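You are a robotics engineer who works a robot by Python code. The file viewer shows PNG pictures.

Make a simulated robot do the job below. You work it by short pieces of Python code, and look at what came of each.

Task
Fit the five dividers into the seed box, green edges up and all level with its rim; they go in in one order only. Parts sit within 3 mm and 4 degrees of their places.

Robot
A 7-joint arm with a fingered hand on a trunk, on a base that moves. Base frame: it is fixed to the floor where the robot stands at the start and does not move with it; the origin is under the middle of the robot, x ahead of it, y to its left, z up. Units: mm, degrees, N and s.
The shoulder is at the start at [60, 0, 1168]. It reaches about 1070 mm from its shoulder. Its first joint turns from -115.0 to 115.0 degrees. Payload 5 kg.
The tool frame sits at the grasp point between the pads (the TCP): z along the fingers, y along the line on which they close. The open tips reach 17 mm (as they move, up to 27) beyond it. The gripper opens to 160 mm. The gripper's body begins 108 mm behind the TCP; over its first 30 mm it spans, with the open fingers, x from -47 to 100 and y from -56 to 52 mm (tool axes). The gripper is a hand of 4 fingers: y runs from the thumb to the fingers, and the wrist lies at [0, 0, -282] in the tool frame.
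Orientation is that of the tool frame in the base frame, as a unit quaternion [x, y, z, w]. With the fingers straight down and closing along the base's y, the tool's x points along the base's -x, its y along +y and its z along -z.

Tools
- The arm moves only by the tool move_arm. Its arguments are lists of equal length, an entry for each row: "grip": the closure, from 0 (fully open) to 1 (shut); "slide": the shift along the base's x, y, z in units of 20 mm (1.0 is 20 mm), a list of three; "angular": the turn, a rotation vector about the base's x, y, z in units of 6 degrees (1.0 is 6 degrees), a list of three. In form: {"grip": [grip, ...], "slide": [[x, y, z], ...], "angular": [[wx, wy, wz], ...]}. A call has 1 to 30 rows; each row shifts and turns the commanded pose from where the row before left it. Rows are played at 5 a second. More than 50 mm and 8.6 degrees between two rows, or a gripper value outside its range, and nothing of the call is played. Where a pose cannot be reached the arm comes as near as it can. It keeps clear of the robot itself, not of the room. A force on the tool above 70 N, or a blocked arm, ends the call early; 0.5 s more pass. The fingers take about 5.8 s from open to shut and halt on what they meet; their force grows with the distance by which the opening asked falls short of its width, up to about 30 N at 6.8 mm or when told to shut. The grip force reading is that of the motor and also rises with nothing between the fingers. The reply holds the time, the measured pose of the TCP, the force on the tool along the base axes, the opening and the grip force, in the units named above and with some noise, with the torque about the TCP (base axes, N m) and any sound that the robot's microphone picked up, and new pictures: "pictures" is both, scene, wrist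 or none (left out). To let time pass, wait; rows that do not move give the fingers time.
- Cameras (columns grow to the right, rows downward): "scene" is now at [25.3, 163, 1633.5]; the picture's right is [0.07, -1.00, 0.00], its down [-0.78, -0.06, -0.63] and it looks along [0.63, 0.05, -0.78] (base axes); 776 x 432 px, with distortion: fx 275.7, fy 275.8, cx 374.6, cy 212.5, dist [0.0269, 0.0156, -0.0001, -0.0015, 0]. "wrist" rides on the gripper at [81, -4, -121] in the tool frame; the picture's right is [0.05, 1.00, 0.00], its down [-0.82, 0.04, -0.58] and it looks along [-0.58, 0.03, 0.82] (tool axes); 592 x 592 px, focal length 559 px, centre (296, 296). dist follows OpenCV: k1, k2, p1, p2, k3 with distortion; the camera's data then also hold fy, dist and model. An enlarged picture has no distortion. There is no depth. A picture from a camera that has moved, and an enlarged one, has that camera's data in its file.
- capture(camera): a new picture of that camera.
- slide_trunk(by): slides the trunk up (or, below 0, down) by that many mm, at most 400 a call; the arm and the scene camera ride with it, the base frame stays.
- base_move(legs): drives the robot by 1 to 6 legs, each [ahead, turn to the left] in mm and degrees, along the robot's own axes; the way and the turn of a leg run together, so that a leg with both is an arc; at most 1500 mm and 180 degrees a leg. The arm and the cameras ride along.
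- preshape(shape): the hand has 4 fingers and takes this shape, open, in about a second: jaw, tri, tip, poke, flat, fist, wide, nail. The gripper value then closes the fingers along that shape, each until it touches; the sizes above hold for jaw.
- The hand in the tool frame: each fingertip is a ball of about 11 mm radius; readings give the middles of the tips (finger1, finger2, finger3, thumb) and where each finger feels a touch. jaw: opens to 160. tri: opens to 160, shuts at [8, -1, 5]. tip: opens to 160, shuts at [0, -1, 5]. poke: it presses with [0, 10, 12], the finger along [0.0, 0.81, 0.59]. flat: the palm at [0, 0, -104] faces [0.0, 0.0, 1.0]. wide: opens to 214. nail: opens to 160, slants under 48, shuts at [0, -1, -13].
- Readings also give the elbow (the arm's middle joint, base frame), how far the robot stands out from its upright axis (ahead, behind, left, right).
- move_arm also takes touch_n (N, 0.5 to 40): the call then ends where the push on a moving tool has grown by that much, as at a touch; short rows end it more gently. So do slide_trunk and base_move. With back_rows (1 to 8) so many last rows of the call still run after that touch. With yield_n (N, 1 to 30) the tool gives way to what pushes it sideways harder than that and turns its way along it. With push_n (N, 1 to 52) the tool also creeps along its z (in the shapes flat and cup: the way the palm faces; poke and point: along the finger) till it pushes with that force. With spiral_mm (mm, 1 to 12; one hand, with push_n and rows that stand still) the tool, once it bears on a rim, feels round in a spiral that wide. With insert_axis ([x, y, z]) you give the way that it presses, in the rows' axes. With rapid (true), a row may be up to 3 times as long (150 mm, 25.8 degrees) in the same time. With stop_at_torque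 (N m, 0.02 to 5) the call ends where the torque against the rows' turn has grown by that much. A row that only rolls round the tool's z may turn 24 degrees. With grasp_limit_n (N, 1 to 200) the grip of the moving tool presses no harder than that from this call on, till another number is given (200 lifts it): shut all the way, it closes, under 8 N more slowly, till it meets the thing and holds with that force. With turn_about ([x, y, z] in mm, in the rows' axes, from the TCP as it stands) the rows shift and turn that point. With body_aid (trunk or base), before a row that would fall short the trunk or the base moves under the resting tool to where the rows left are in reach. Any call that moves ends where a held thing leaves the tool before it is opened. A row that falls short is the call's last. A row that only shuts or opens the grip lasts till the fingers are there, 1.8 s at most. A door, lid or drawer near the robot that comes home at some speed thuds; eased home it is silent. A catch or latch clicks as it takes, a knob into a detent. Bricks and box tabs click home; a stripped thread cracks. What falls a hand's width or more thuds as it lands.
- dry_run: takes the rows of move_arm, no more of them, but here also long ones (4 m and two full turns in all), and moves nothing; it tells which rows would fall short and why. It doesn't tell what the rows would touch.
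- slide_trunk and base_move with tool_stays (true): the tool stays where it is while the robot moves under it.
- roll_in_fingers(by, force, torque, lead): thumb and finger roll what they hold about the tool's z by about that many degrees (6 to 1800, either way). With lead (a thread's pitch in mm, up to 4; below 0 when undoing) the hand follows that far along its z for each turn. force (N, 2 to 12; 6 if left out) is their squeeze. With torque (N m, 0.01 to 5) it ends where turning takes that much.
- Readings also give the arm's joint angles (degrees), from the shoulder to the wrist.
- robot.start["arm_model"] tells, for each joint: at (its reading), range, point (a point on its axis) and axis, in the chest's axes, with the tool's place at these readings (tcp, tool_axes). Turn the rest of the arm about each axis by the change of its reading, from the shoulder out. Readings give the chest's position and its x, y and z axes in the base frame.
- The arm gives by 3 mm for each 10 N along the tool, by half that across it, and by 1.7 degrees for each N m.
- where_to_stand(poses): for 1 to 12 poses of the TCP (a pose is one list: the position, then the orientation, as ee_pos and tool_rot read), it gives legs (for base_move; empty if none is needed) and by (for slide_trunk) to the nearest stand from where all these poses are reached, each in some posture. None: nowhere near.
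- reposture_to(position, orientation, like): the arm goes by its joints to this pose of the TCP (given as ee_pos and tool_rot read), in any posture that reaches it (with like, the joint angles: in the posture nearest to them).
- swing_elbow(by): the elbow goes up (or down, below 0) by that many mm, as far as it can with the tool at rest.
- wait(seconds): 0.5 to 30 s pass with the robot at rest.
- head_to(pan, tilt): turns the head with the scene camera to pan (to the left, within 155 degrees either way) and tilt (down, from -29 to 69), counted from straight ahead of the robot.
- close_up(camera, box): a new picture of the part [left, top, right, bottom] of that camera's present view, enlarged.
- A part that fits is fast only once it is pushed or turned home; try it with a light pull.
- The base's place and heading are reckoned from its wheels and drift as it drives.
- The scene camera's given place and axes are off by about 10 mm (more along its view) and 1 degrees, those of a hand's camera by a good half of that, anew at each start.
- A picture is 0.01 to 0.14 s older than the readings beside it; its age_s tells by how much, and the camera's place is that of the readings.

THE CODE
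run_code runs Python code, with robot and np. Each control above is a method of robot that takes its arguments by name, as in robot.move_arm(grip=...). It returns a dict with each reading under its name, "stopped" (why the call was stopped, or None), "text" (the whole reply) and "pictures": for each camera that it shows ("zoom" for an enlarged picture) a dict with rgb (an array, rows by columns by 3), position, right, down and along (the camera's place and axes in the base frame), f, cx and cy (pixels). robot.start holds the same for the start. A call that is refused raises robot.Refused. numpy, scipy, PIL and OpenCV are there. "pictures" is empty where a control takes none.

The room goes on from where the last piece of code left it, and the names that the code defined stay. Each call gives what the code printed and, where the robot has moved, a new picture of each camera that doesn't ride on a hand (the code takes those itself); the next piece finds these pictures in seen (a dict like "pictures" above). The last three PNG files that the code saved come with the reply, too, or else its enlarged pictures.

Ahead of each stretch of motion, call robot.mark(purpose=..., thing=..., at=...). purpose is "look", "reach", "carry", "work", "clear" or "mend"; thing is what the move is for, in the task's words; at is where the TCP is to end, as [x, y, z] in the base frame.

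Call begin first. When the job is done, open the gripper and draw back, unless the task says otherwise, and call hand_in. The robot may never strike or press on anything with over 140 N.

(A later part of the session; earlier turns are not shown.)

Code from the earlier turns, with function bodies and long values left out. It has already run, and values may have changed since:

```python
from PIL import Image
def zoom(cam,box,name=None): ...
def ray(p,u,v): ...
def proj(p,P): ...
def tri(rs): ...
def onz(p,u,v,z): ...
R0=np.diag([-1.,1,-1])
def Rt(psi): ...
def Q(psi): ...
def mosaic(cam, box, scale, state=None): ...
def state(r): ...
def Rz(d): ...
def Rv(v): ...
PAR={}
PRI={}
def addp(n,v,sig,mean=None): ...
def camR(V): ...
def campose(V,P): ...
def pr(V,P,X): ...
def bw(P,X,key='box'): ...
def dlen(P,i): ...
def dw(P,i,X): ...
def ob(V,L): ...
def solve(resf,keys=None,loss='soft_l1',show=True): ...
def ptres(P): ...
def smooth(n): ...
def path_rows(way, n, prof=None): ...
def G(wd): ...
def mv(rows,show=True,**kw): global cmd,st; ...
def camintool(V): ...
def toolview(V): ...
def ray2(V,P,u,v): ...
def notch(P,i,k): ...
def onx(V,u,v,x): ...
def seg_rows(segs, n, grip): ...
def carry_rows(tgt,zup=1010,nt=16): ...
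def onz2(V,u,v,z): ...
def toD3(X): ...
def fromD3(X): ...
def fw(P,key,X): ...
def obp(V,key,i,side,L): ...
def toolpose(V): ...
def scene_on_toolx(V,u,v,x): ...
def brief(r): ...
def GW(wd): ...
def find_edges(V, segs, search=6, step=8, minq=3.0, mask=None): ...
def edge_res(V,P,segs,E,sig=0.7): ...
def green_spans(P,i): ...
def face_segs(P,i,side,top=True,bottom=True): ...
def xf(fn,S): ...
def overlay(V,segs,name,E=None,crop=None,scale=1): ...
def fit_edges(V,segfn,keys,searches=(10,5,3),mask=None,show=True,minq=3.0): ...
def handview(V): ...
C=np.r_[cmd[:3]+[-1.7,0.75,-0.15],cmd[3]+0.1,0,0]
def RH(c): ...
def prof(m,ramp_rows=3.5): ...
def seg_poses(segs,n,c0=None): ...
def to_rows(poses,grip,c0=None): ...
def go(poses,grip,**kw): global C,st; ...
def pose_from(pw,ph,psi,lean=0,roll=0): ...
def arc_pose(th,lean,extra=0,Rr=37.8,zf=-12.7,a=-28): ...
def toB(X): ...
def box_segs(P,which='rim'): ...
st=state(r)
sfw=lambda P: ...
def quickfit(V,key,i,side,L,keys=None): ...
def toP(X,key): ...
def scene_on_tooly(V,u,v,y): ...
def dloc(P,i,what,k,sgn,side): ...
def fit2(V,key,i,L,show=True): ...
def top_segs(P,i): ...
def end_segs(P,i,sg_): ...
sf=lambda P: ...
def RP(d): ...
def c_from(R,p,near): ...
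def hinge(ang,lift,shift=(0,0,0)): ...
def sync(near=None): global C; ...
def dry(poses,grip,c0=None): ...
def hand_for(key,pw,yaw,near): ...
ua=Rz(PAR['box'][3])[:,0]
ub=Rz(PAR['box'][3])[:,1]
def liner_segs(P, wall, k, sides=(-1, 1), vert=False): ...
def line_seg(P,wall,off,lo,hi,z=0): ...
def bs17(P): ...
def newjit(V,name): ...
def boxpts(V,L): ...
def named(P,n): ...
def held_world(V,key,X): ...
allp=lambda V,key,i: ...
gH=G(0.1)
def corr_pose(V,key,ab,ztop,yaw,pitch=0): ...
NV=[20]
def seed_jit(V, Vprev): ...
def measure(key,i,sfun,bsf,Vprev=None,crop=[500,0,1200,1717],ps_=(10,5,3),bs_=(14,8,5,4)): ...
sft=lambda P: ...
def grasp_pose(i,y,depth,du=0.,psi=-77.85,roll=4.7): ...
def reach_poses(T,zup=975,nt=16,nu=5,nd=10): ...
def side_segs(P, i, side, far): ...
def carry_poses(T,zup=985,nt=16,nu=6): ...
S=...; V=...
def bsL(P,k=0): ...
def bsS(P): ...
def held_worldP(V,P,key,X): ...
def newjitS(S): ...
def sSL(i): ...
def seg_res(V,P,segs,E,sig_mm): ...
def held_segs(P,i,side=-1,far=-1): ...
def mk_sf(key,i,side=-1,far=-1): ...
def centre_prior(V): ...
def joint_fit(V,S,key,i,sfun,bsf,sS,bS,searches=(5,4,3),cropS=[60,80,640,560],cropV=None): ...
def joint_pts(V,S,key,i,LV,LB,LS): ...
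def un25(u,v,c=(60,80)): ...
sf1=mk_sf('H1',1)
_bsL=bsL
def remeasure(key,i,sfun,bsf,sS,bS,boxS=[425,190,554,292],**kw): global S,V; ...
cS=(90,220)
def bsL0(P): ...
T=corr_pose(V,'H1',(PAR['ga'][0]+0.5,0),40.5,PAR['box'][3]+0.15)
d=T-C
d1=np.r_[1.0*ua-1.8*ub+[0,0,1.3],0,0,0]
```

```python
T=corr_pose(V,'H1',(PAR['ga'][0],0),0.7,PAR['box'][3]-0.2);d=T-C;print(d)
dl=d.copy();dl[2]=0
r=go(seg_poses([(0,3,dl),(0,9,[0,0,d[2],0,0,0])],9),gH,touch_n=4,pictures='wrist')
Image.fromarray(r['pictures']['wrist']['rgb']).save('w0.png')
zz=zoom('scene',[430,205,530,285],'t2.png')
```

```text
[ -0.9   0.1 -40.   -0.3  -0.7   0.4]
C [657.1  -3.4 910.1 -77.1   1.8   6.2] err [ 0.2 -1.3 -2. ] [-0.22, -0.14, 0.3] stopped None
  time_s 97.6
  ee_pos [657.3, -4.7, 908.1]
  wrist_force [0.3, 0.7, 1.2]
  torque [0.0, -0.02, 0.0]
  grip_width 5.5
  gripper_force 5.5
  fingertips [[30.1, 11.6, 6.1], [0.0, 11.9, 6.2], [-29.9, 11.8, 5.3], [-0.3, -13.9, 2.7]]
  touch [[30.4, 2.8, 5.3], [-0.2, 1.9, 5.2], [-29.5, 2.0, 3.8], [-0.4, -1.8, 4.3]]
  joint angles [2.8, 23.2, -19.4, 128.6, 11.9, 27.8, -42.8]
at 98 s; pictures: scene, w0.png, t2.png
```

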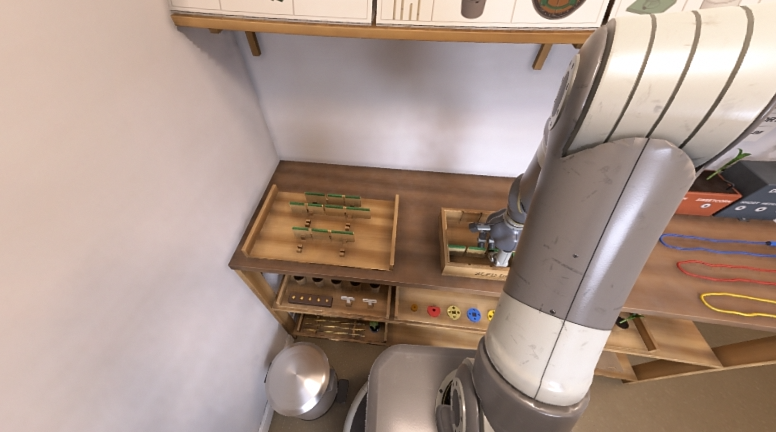

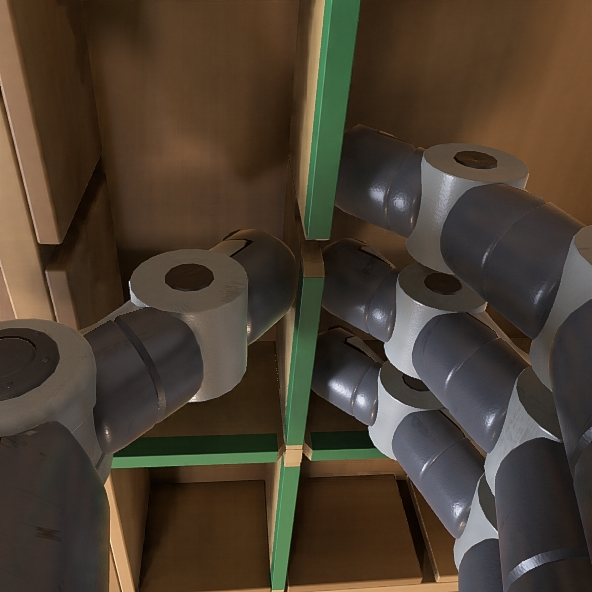

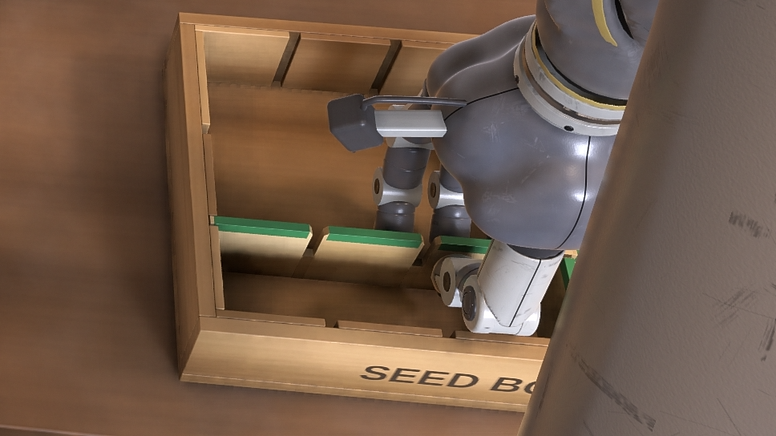

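```python
def release_and_reach(T,thing_old,thing_new,zup=970,nt=17):
    robot.mark(purpose='clear',thing=thing_old,at=[C[0],C[1],zup])
    r=go([C],G(14.5))
    robot.mark(purpose='reach',thing=thing_new,at=T[:3].tolist())
    d=T-C;n=4+nt+6
    ps=seg_poses([(0,7,[0,0,zup-C[2],0,0,0]),(4,4+nt,[d[0],d[1],0,*d[3:]]),(n-9,n,[0,0,T[2]-zup,0,0,0])],n)
    if dry(ps,G(14.5)):
        r=go(ps,G(14.5),pictures='wrist');Image.fromarray(r['pictures']['wrist']['rgb']).save('w0.png')
        S_=mosaic('scene',[432,190,561,292],6,st);Image.fromarray(S_['rgb']).save('t2.png')
release_and_reach(grasp_pose(5,9,15,0.5),'second divider (long, near grooves)','third divider (short, one notch each way)')
```

```text
C [657.1  -3.4 910.1 -77.1   1.8   6.2] err [ 0.3 -1.3 -1.8] [-0.22, -0.13, 0.37] stopped None
  time_s 98.7
  ee_pos [657.4, -4.7, 908.3]
  wrist_force [-0.4, -0.3, 0.0]
  mean force [0.2, 0.28, 0.16]
  torque [-0.02, 0.04, -0.01]
  grip_width 14.8
  gripper_force 0.0
  fingertips [[30.0, 16.6, 5.5], [0.5, 18.3, 5.7], [-30.4, 17.2, 6.8], [0.2, -19.6, 4.9]]
  joint angles [2.8, 23.1, -19.4, 128.7, 11.9, 27.8, -42.8]
max step 39.7 0.2
every row is in reach
C [705.7 546.3 908.7 -77.8  -0.    4.7] err [ 1.7 -2.5 -1.4] [-0.09, 0.05, -0.14] stopped None
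  time_s 104.5
  ee_pos [707.4, 543.8, 907.3]
  wrist_force [-0.1, -0.1, 0.2]
  torque [-0.05, 0.0, 0.03]
  grip_width 13.8
  gripper_force 0.0
  fingertips [[30.0, 16.6, 5.5], [0.5, 18.3, 5.7], [-30.1, 18.0, 6.7], [0.7, -20.2, 4.2]]
  joint angles [-40.9, 54.1, -15.1, 69.7, -5.5, 63.1, 11.5]
at 105 s; pictures: scene, w0.png, t2.png
```

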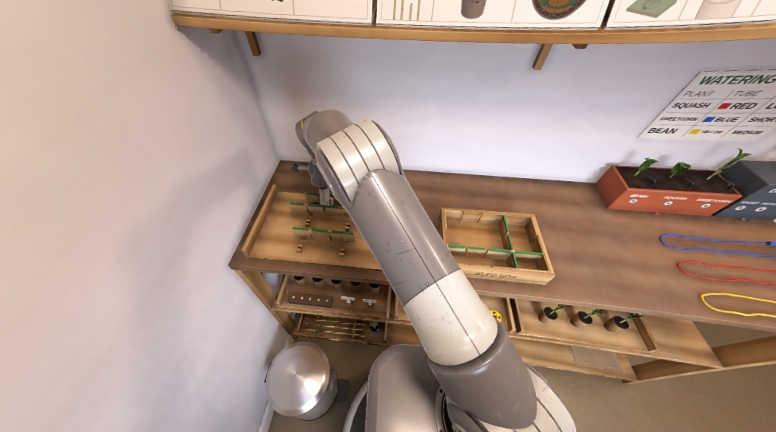

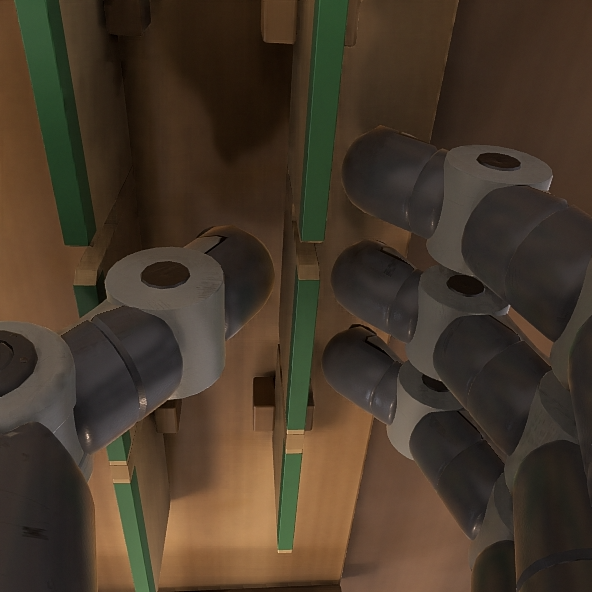

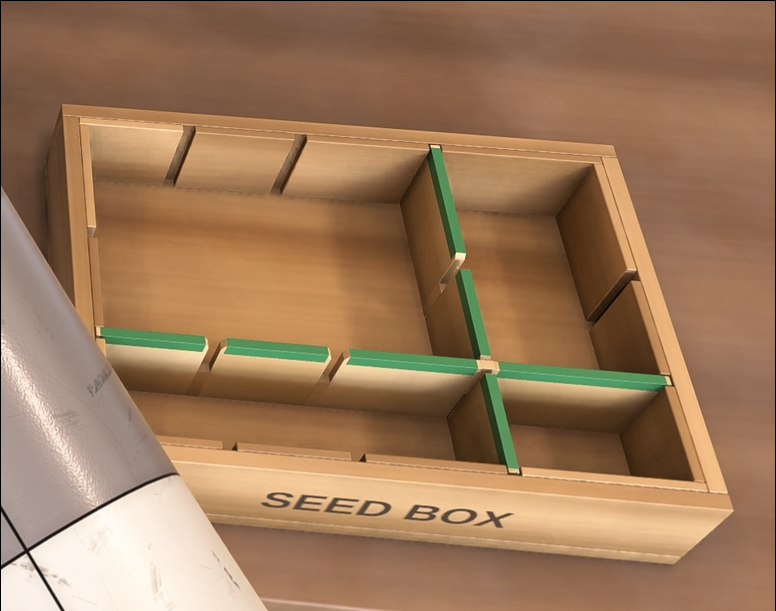

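```python
def lift_carry(T,zup=985,nt=16):
    d=T-C;n=7+nt+2
    return seg_poses([(0,11,[0,0,zup-C[2],0,0,0]),(7,7+nt,[d[0],d[1],0,*d[3:]]),(n-6,n,[0,0,T[2]-zup,0,0,0])],n)
def first_look(key,i,boxS=[425,190,554,292]):
    global V,S
    V=mosaic('wrist',[0,0,592,592],2.9,st);newjit(V,'j%d'%NV[0]);NV[0]+=1;centre_prior(V)
    overlay(V,np.vstack([xf(lambda X:bw(PAR,X),box_segs(PAR))]),'t.png')
    S=mosaic('scene',boxS,6,st);newjitS(S);overlay(S,[],'t2.png',crop=[60,40,640,560],scale=2.5)
c1=C+np.r_[2*ub-0.7*ua,0,0,0]
r=go([c1,c1],[G(14.5),G(3.3)],grasp_limit_n=5)
addp('H5',[9,1,11,89.8,4.8,0.3],np.array([3,3,3,3,2,2.]))
T=hand_for('H5',bw(PAR,[0,PAR['gb'][0]+1.5,59])[0],PAR['box'][3]-90,-167);print(T)
robot.mark(purpose='carry',thing='third divider (short, one notch each way)',at=(T[:3]-[0,0,58]).tolist())
ps=lift_carry(T,nt=15)
if all(t is not None for t in r.get('touch',[None])) and dry(ps,gH):
    r=go(ps,gH);first_look('H5',5)
```

```text
C [704.6 548.1 908.7 -77.8  -0.    4.7] err [ 0.3 -1.4 -2. ] [-0.09, 0.05, -0.14] stopped None
  time_s 105.6
  ee_pos [704.9, 546.7, 906.7]
  wrist_force [0.6, -0.6, -0.3]
  torque [-0.04, 0.01, 0.03]
  grip_width 3.6
  gripper_force 0.0
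  fingertips [[30.4, 12.8, 5.8], [-0.5, 13.0, 5.8], [-28.9, 12.5, 7.3], [0.2, -13.6, 3.9]]
  touch [None, None, None, [-0.5, -2.6, 5.1]]
  joint angles [-41.1, 54.1, -15.1, 69.6, -5.5, 63.1, 11.7]
[ 686.5   80.6  967.2 -167.3    0.3    4.8]
at 106 s; pictures: scene
```

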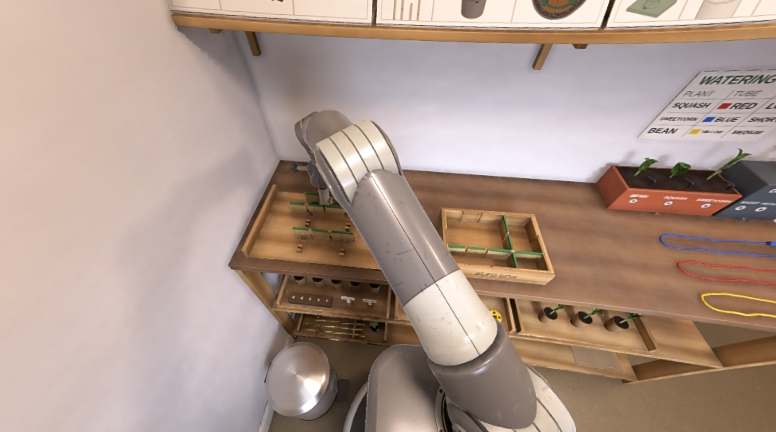

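```python
r=go([C],gH,grasp_limit_n=5)
if all(t is not None for t in r.get('touch',[None])) and 3.5<r['gripper_force']<7 and dry(ps,gH):
    r=go(ps,gH);first_look('H5',5)
```

```text
C [704.6 548.1 908.7 -77.8  -0.    4.7] err [ 0.4 -1.4 -2.3] [-0.09, 0.05, -0.14] stopped None
  time_s 106.7
  ee_pos [705.0, 546.7, 906.4]
  wrist_force [-0.5, 0.1, -0.7]
  mean force [0.54, 0.3, 0.74]
  torque [0.0, -0.01, 0.01]
  grip_width 1.3
  gripper_force 4.7
  fingertips [[30.4, 10.5, 5.8], [-0.4, 9.7, 5.8], [-30.4, 10.6, 5.9], [0.2, -13.6, 3.9]]
  touch [[30.0, 2.3, 6.3], [-0.1, 1.9, 5.9], [-30.5, 2.4, 6.2], [0.6, -2.2, 5.9]]
  joint angles [-41.1, 54.1, -15.1, 69.7, -5.5, 63.1, 11.7]
max step 39.3 7.5
every row is in reach
C [ 686.5   80.6  967.2 -167.3    0.3    4.8] err [ 0.  -3.3 -0.7] [-0.03, 0.22, -0.01] stopped None
  time_s 111.9
  ee_pos [686.5, 77.3, 966.5]
  wrist_force [-0.8, 0.7, -0.9]
  torque [0.02, -0.03, 0.01]
  grip_width 0.8
  gripper_force 5.2
  fingertips [[30.4, 10.5, 5.8], [-0.4, 9.7, 5.8], [-30.2, 9.7, 6.7], [0.2, -13.6, 3.9]]
  touch [[30.3, 1.6, 6.6], [0.2, 1.9, 6.2], [-28.8, 2.1, 5.4], [-0.3, -3.0, 4.7]]
  joint angles [-31.7, 28.4, -46.0, 116.7, 8.4, 52.0, 51.8]
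at 112 s; pictures: scene, t.png, t2.png
```

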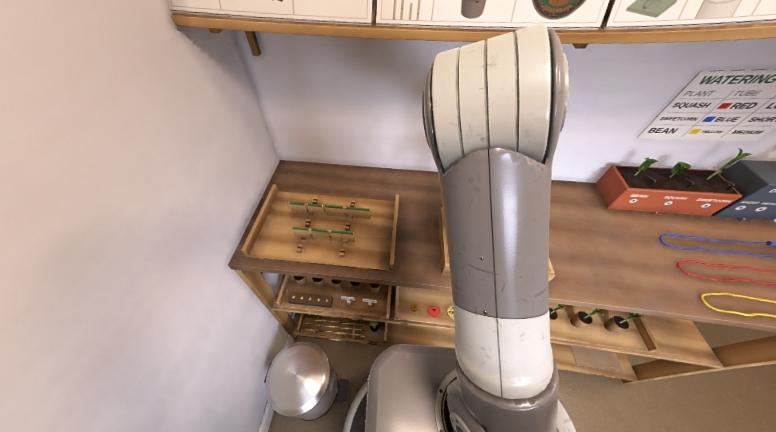

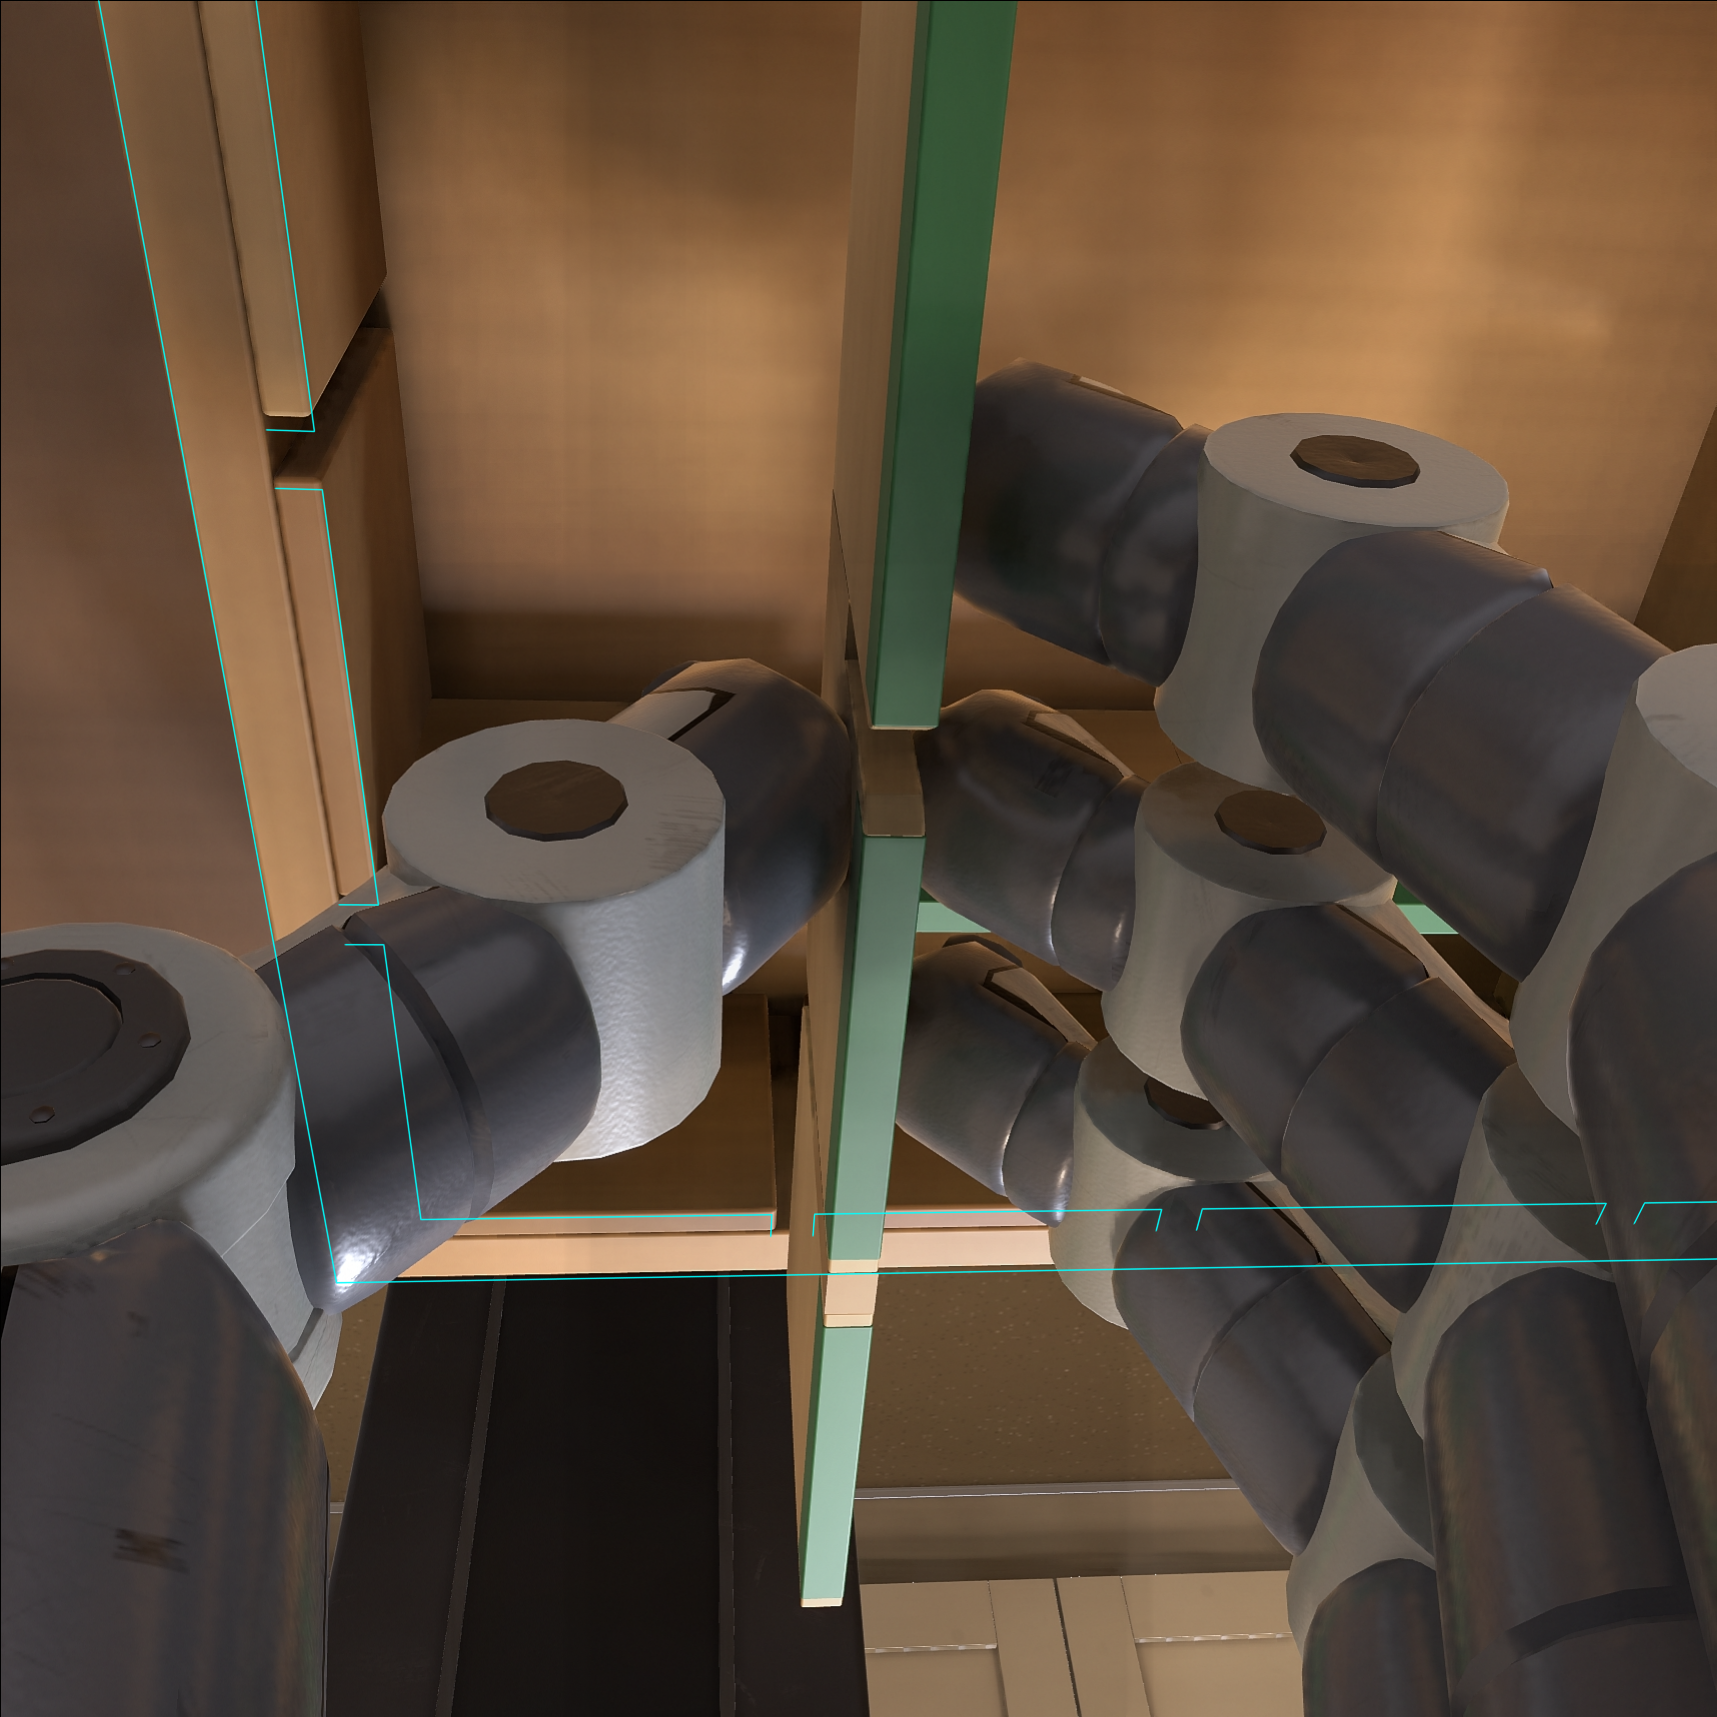

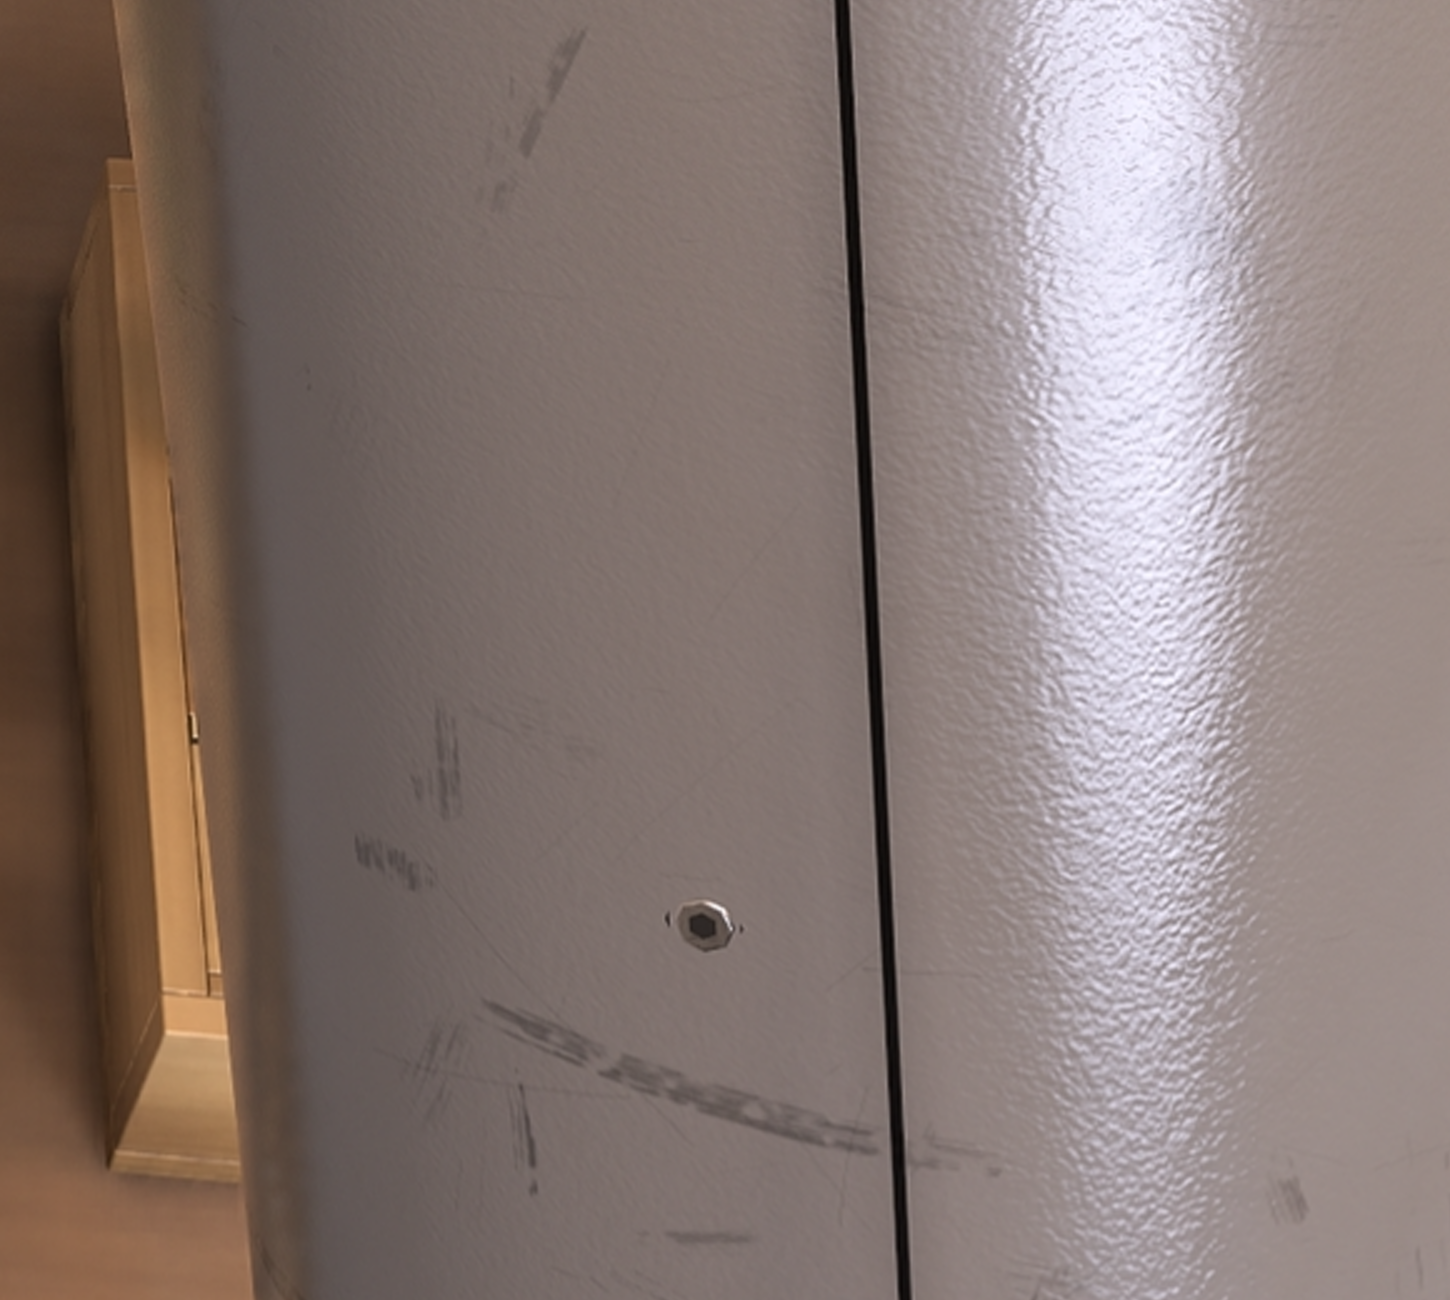

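```python
def bs5(P):
    S_=liner_segs(P,'L',1)+line_seg(P,'L','o',-38,10)+line_seg(P,'L','o',10,60)+line_seg(P,'L','i',-34,16)+line_seg(P,'L','i',27,60)+line_seg(P,'L','l',27,60)+line_seg(P,'L','l',-30,16)+line_seg(P,'L','l',27,60,1)+line_seg(P,'L','l',-25,16,1)
    S_+=line_seg(P,'N','o',88,138)+line_seg(P,'N','o',42,62)+line_seg(P,'N','l',88,115)+line_seg(P,'N','l',48,62)+line_seg(P,'N','i',88,120)+line_seg(P,'N','i',46,62)+liner_segs(P,'N',0,(1,),True)+line_seg(P,'N','l',85,92,1)+liner_segs(P,'L',1,(1,),True)
    return xf(lambda X:bw(P,X),np.array(S_))
def held_segs(P,i,side=-1,far=-1):
    x=side*P['th'][0]/2;gd=P['gd'][0];S_=[];L=far*dlen(P,i)
    for a,b in green_spans(P,i): S_+=[[[-x,a,0],[-x,b,0]],[[x,a,-gd],[x,b,-gd]],[[-x,a,0],[x,a,0]],[[-x,b,0],[x,b,0]]]
    S_+=[[[-x,L,0],[x,L,0]]]
    return np.vstack([np.array(S_),side_segs(P,i,side,far)])
def wrist_fit(V,key,i,sfun,bsf,searches=(4,3,3),cropV=[100,0,1250,1717]):
    items=[(handview(V),sfun,0.08),(V,bsf,0.2)]
    for s_ in searches:
        Es=[find_edges(v,f(PAR),s_+j) for j,(v,f,_) in enumerate(items)]
        solve(lambda P:np.concatenate([seg_res(v,P,f(P),E,sg_) for (v,f,sg_),E in zip(items,Es)]),[key,V['jit']],loss=None,show=False)
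    print(key,PAR[key].round(2).tolist(),PAR[V['jit']].round(2).tolist(),[(len(E),float(np.median(np.abs(edge_res(v,PAR,f(PAR),E,1))).round(2))) for (v,f,_),E in zip(items,Es)])
    L=dlen(PAR,i);print(np.round(toB(held_world(V,key,[[0,L,-50],[0,-L,-50],[0,L,0],[0,-L,0]])),2).tolist(),PAR['ga'],PAR['gb'])
    overlay(V,np.vstack([bsf(PAR),xf(lambda X:X@(toolpose(V)[1]@R0).T+toolpose(V)[0],sfun(PAR))]),'t.png',np.vstack(Es),crop=cropV)
sf5=mk_sf('H5',5)
joint_pts(V,S,'H5',5,[('g0',1,1,(873,725),(938,726)),('g0',1,-1,(864,835),(925,837)),('g0',0,1,(830,1259),(879,1260)),('g0',0,-1,(824,1327),(872,1327)),('end',0,-1,(802,1608),(841,1606)),('nb',1,1,(833,489),None)],
 [(('gL',1,1),(263,415)),(('gL',1,-1),(273,477)),(('gN',0,1),(774,1231))],[])
wrist_fit(V,'H5',5,sf5,bs5)
```

```text
pts rms 0.43 [ 8.9  0.3 12.  89.8  4.6  0.8]
H5 [9.53, 0.25, 11.46, 89.75, 4.61, 0.67] [-1.58, -0.06, -2.02, -0.08, 0.18, -0.2] [(352, 0.94), (488, 0.43)]
[[96.08, 78.85, 8.27], [-102.46, 79.77, 8.3], [96.09, 78.94, 58.27], [-102.45, 79.86, 58.3]] [-40.1  22.1] [ 80.3  20.2 -52.1]
at 112 s; pictures: t.png
```

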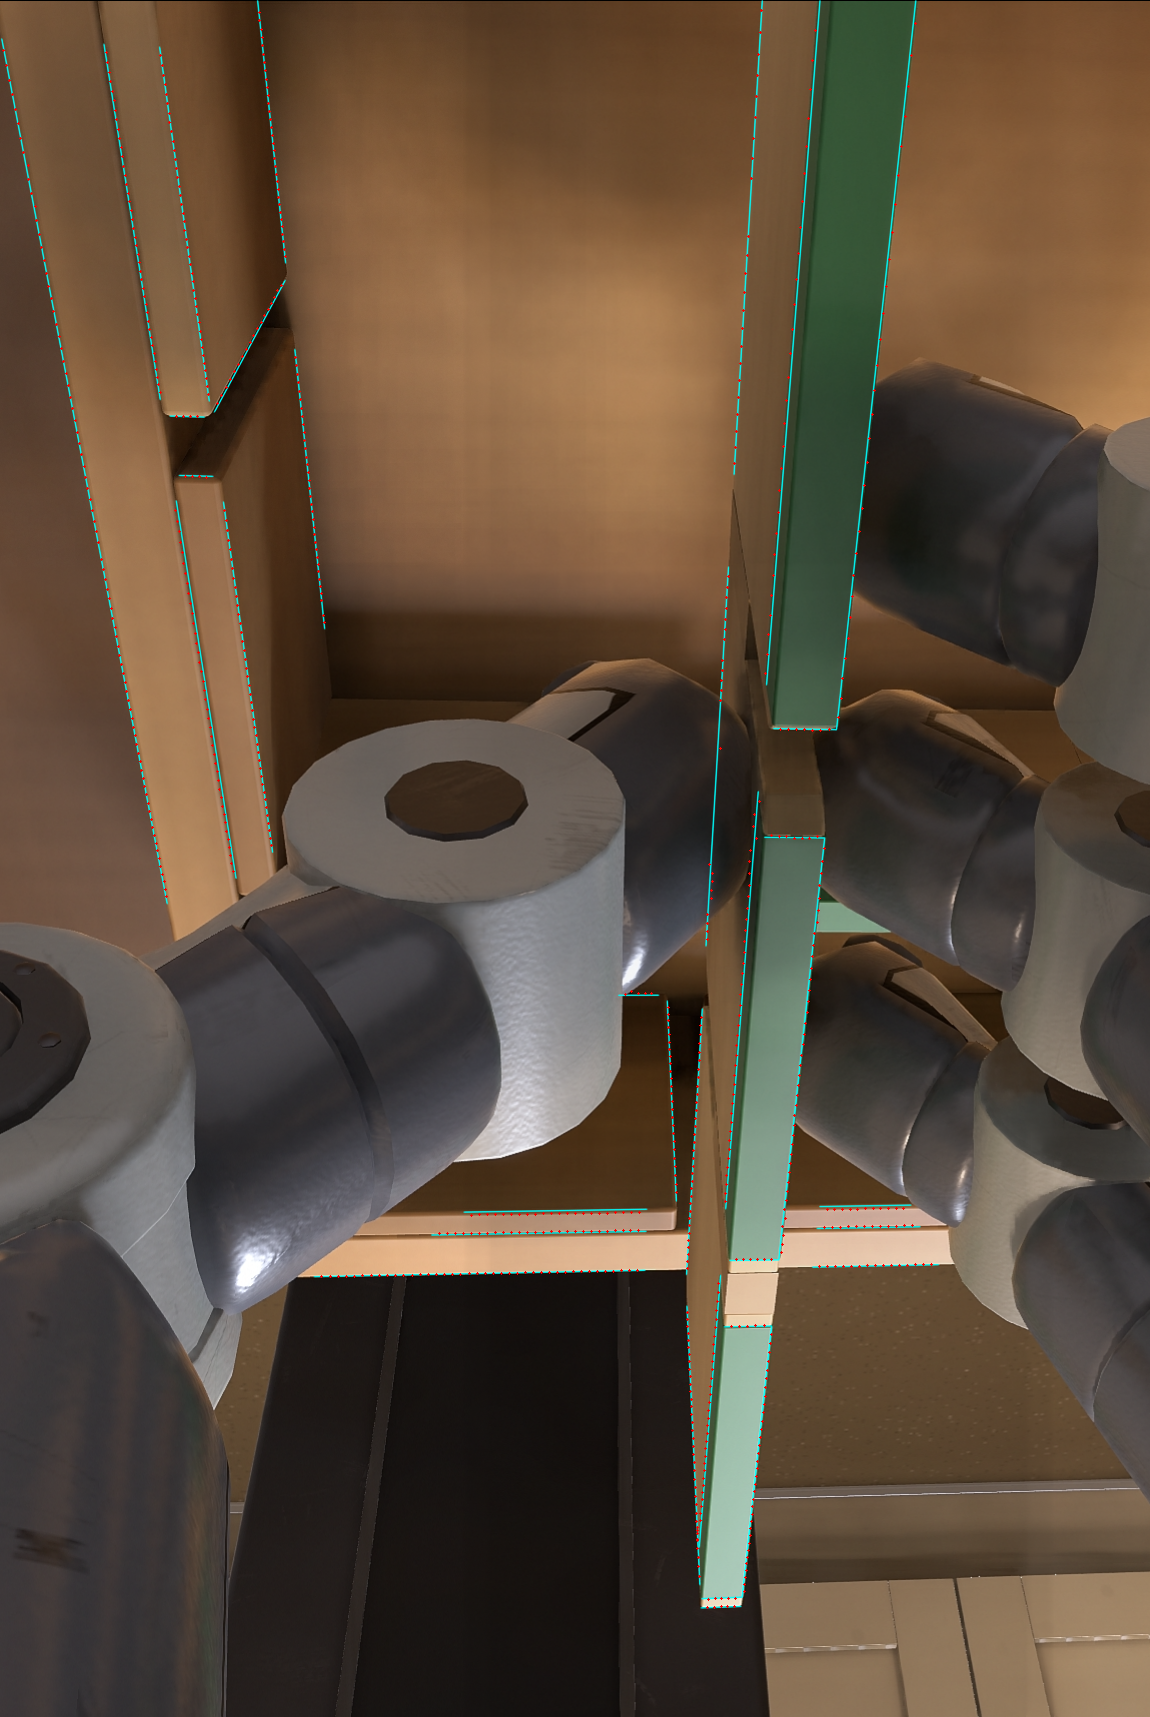

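```python
def remeasureW(key,i,sfun,bsf,**kw):
    global V
    Vp=V
    V=mosaic('wrist',[0,0,592,592],2.9,st);newjit(V,'j%d'%NV[0]);NV[0]+=1;centre_prior(V);seed_jit(V,Vp)
    for v,f,k_,sg_,ss in ((handview(V),sfun,key,0.2,(6,4)),(V,bsf,V['jit'],0.5,(16,10,6))):
        for s_ in ss:
            E=find_edges(v,f(PAR),s_);solve(lambda P:seg_res(v,P,f(P),E,sg_),[k_],loss=None,show=False)
    wrist_fit(V,key,i,sfun,bsf,**kw)
PRI['H5']=(PAR['H5'].copy(),np.array([.5,1,.5,1,1,.3]))
T=corr_pose(V,'H5',(0,PAR['gb'][0]),52.6,PAR['box'][3]-90);d=T-C;print(d)
dl=d.copy();dl[2]=0
r=go(seg_poses([(0,3,dl),(1,5,[0,0,d[2],0,0,0])],5),gH)
remeasureW('H5',5,sf5,bs5)
```

```text
[ 2.9  1.7 -5.7  0.3 -0.  -0.1]
C [ 689.4   82.2  961.5 -167.     0.3    4.7] err [ 0.6 -2.2 -0.3] [-0.14, 0.2, -0.28] stopped None
  time_s 113.2
  ee_pos [690.0, 80.0, 961.2]
  wrist_force [-0.7, -0.4, 0.0]
  torque [0.0, 0.02, 0.01]
  grip_width 0.8
  gripper_force 5.1
  fingertips [[30.4, 10.5, 5.8], [-0.4, 9.7, 5.8], [-30.2, 9.7, 6.7], [0.2, -13.6, 3.9]]
  touch [[29.8, 2.0, 6.2], [-0.4, 2.0, 5.2], [-30.1, 1.6, 5.4], [-0.5, -2.5, 4.9]]
  joint angles [-31.0, 29.5, -45.2, 116.2, 9.3, 51.5, 51.6]
H5 [9.52, 0.26, 11.46, 89.75, 4.62, 0.67] [-0.48, 1.77, -0.67, -0.03, 0.18, -0.17] [(352, 0.95), (491, 0.45)]
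[[99.69, 80.05, 2.03], [-98.84, 80.95, 2.08], [99.71, 80.12, 52.03], [-98.83, 81.03, 52.08]] [-40.1  22.1] [ 80.3  20.2 -52.1]
at 113 s; pictures: scene, t.png
```

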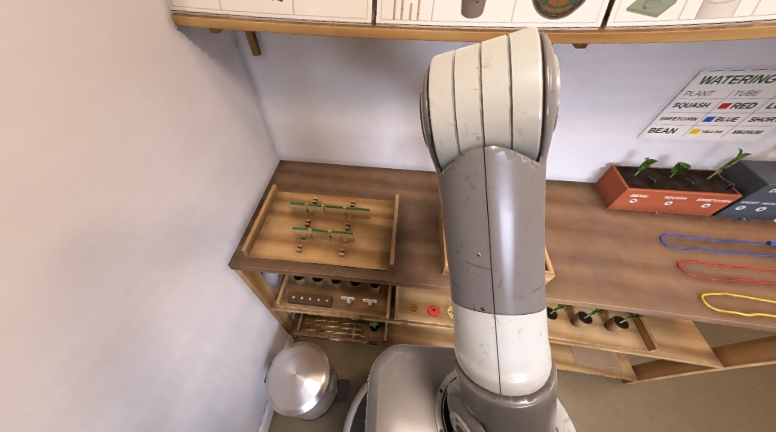

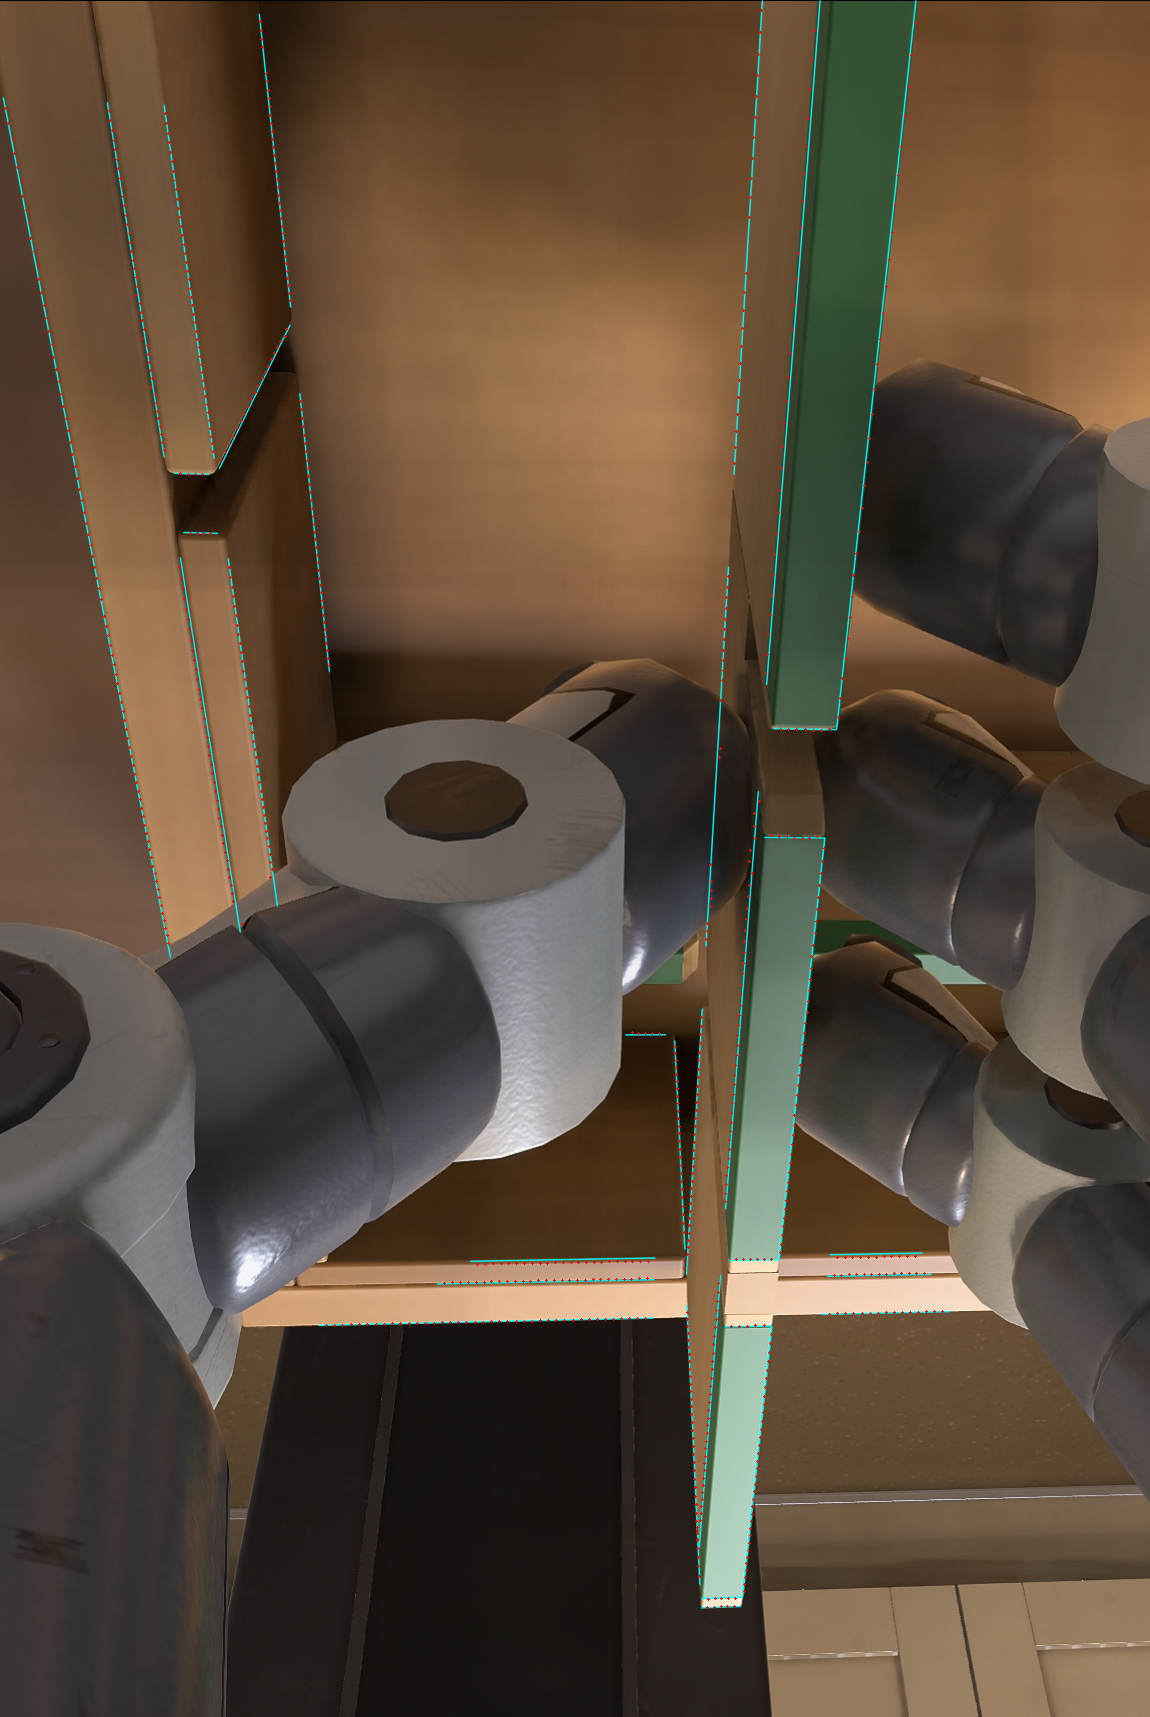

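```python
r=go(seg_poses([(0,1,[*(-0.1*ub),0.2,0,0]),(1,5,[0,0,-8,0,0,0])],5),gH,touch_n=3)
PRI['H5']=(PAR['H5'].copy(),np.array([2,2,2,2,2,2.]))
remeasureW('H5',5,sf5,bs5)
```

```text
C [ 689.4   82.1  953.5 -166.8    0.3    4.7] err [ 0.4 -2.4  0.9] [-0.03, 0.24, 0.1] stopped None
  time_s 114.5
  ee_pos [689.8, 79.7, 954.4]
  wrist_force [0.0, 0.2, -1.3]
  torque [0.0, 0.0, 0.0]
  grip_width 0.8
  gripper_force 4.6
  fingertips [[30.4, 10.5, 5.8], [-0.4, 9.7, 5.8], [-30.2, 9.7, 6.7], [0.2, -13.6, 3.9]]
  touch [[30.0, 2.4, 6.0], [0.1, 2.2, 5.5], [-30.5, 0.8, 6.0], [-0.4, -3.0, 5.1]]
  joint angles [-30.5, 30.1, -44.5, 116.6, 10.2, 50.4, 51.0]
H5 [9.54, 0.25, 11.46, 89.74, 4.61, 0.67] [-1.06, 0.18, -0.23, -0.07, 0.26, -0.18] [(351, 0.92), (494, 0.52)]
[[99.2, 80.52, -4.93], [-99.34, 79.74, -4.85], [99.22, 80.61, 45.07], [-99.32, 79.83, 45.15]] [-40.1  22.1] [ 80.3  20.2 -52.1]
at 115 s; pictures: scene, t.png
```

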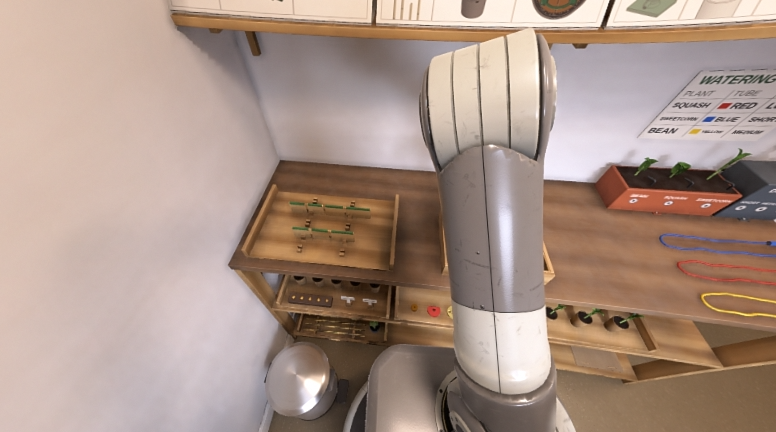

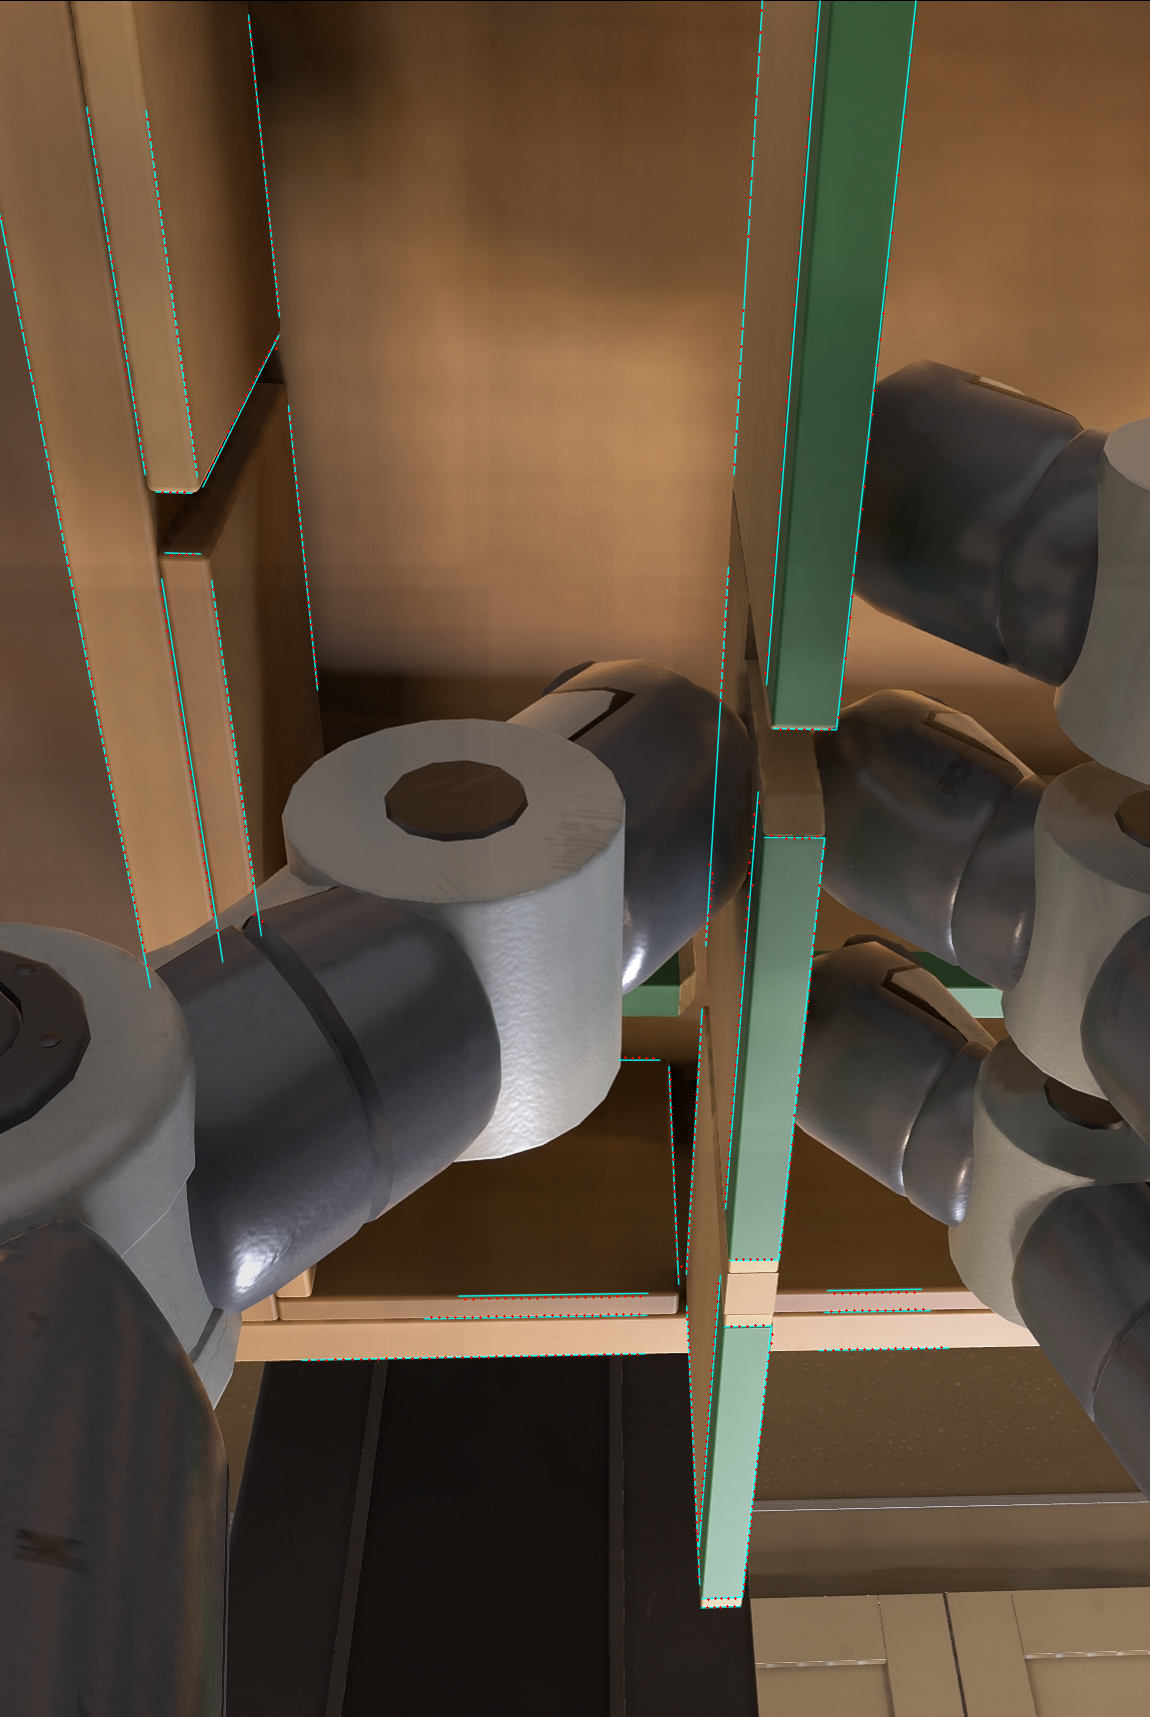

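```python
r=go(seg_poses([(0,9,[0,0,-44.3,0,0,0])],9),gH,touch_n=4,pictures='wrist')
Image.fromarray(r['pictures']['wrist']['rgb']).save('w0.png')
```

```text
C [ 689.4   82.1  909.2 -166.8    0.3    4.7] err [ 0.8 -2.  -0.5] [-0.01, 0.12, 0.11] stopped None
  time_s 117.0
  ee_pos [690.2, 80.1, 908.7]
  wrist_force [0.2, 0.1, -0.3]
  torque [-0.02, -0.01, 0.04]
  grip_width 0.8
  gripper_force 5.3
  fingertips [[30.4, 10.5, 5.8], [-0.4, 9.7, 5.8], [-30.2, 9.7, 6.7], [0.2, -13.6, 3.9]]
  touch [[30.5, 2.1, 5.8], [1.2, 1.5, 5.4], [-30.3, 0.7, 6.3], [-0.9, -2.4, 5.1]]
  joint angles [-26.9, 34.6, -40.4, 117.3, 16.3, 44.6, 49.5]
at 117 s; pictures: scene, w0.png
```

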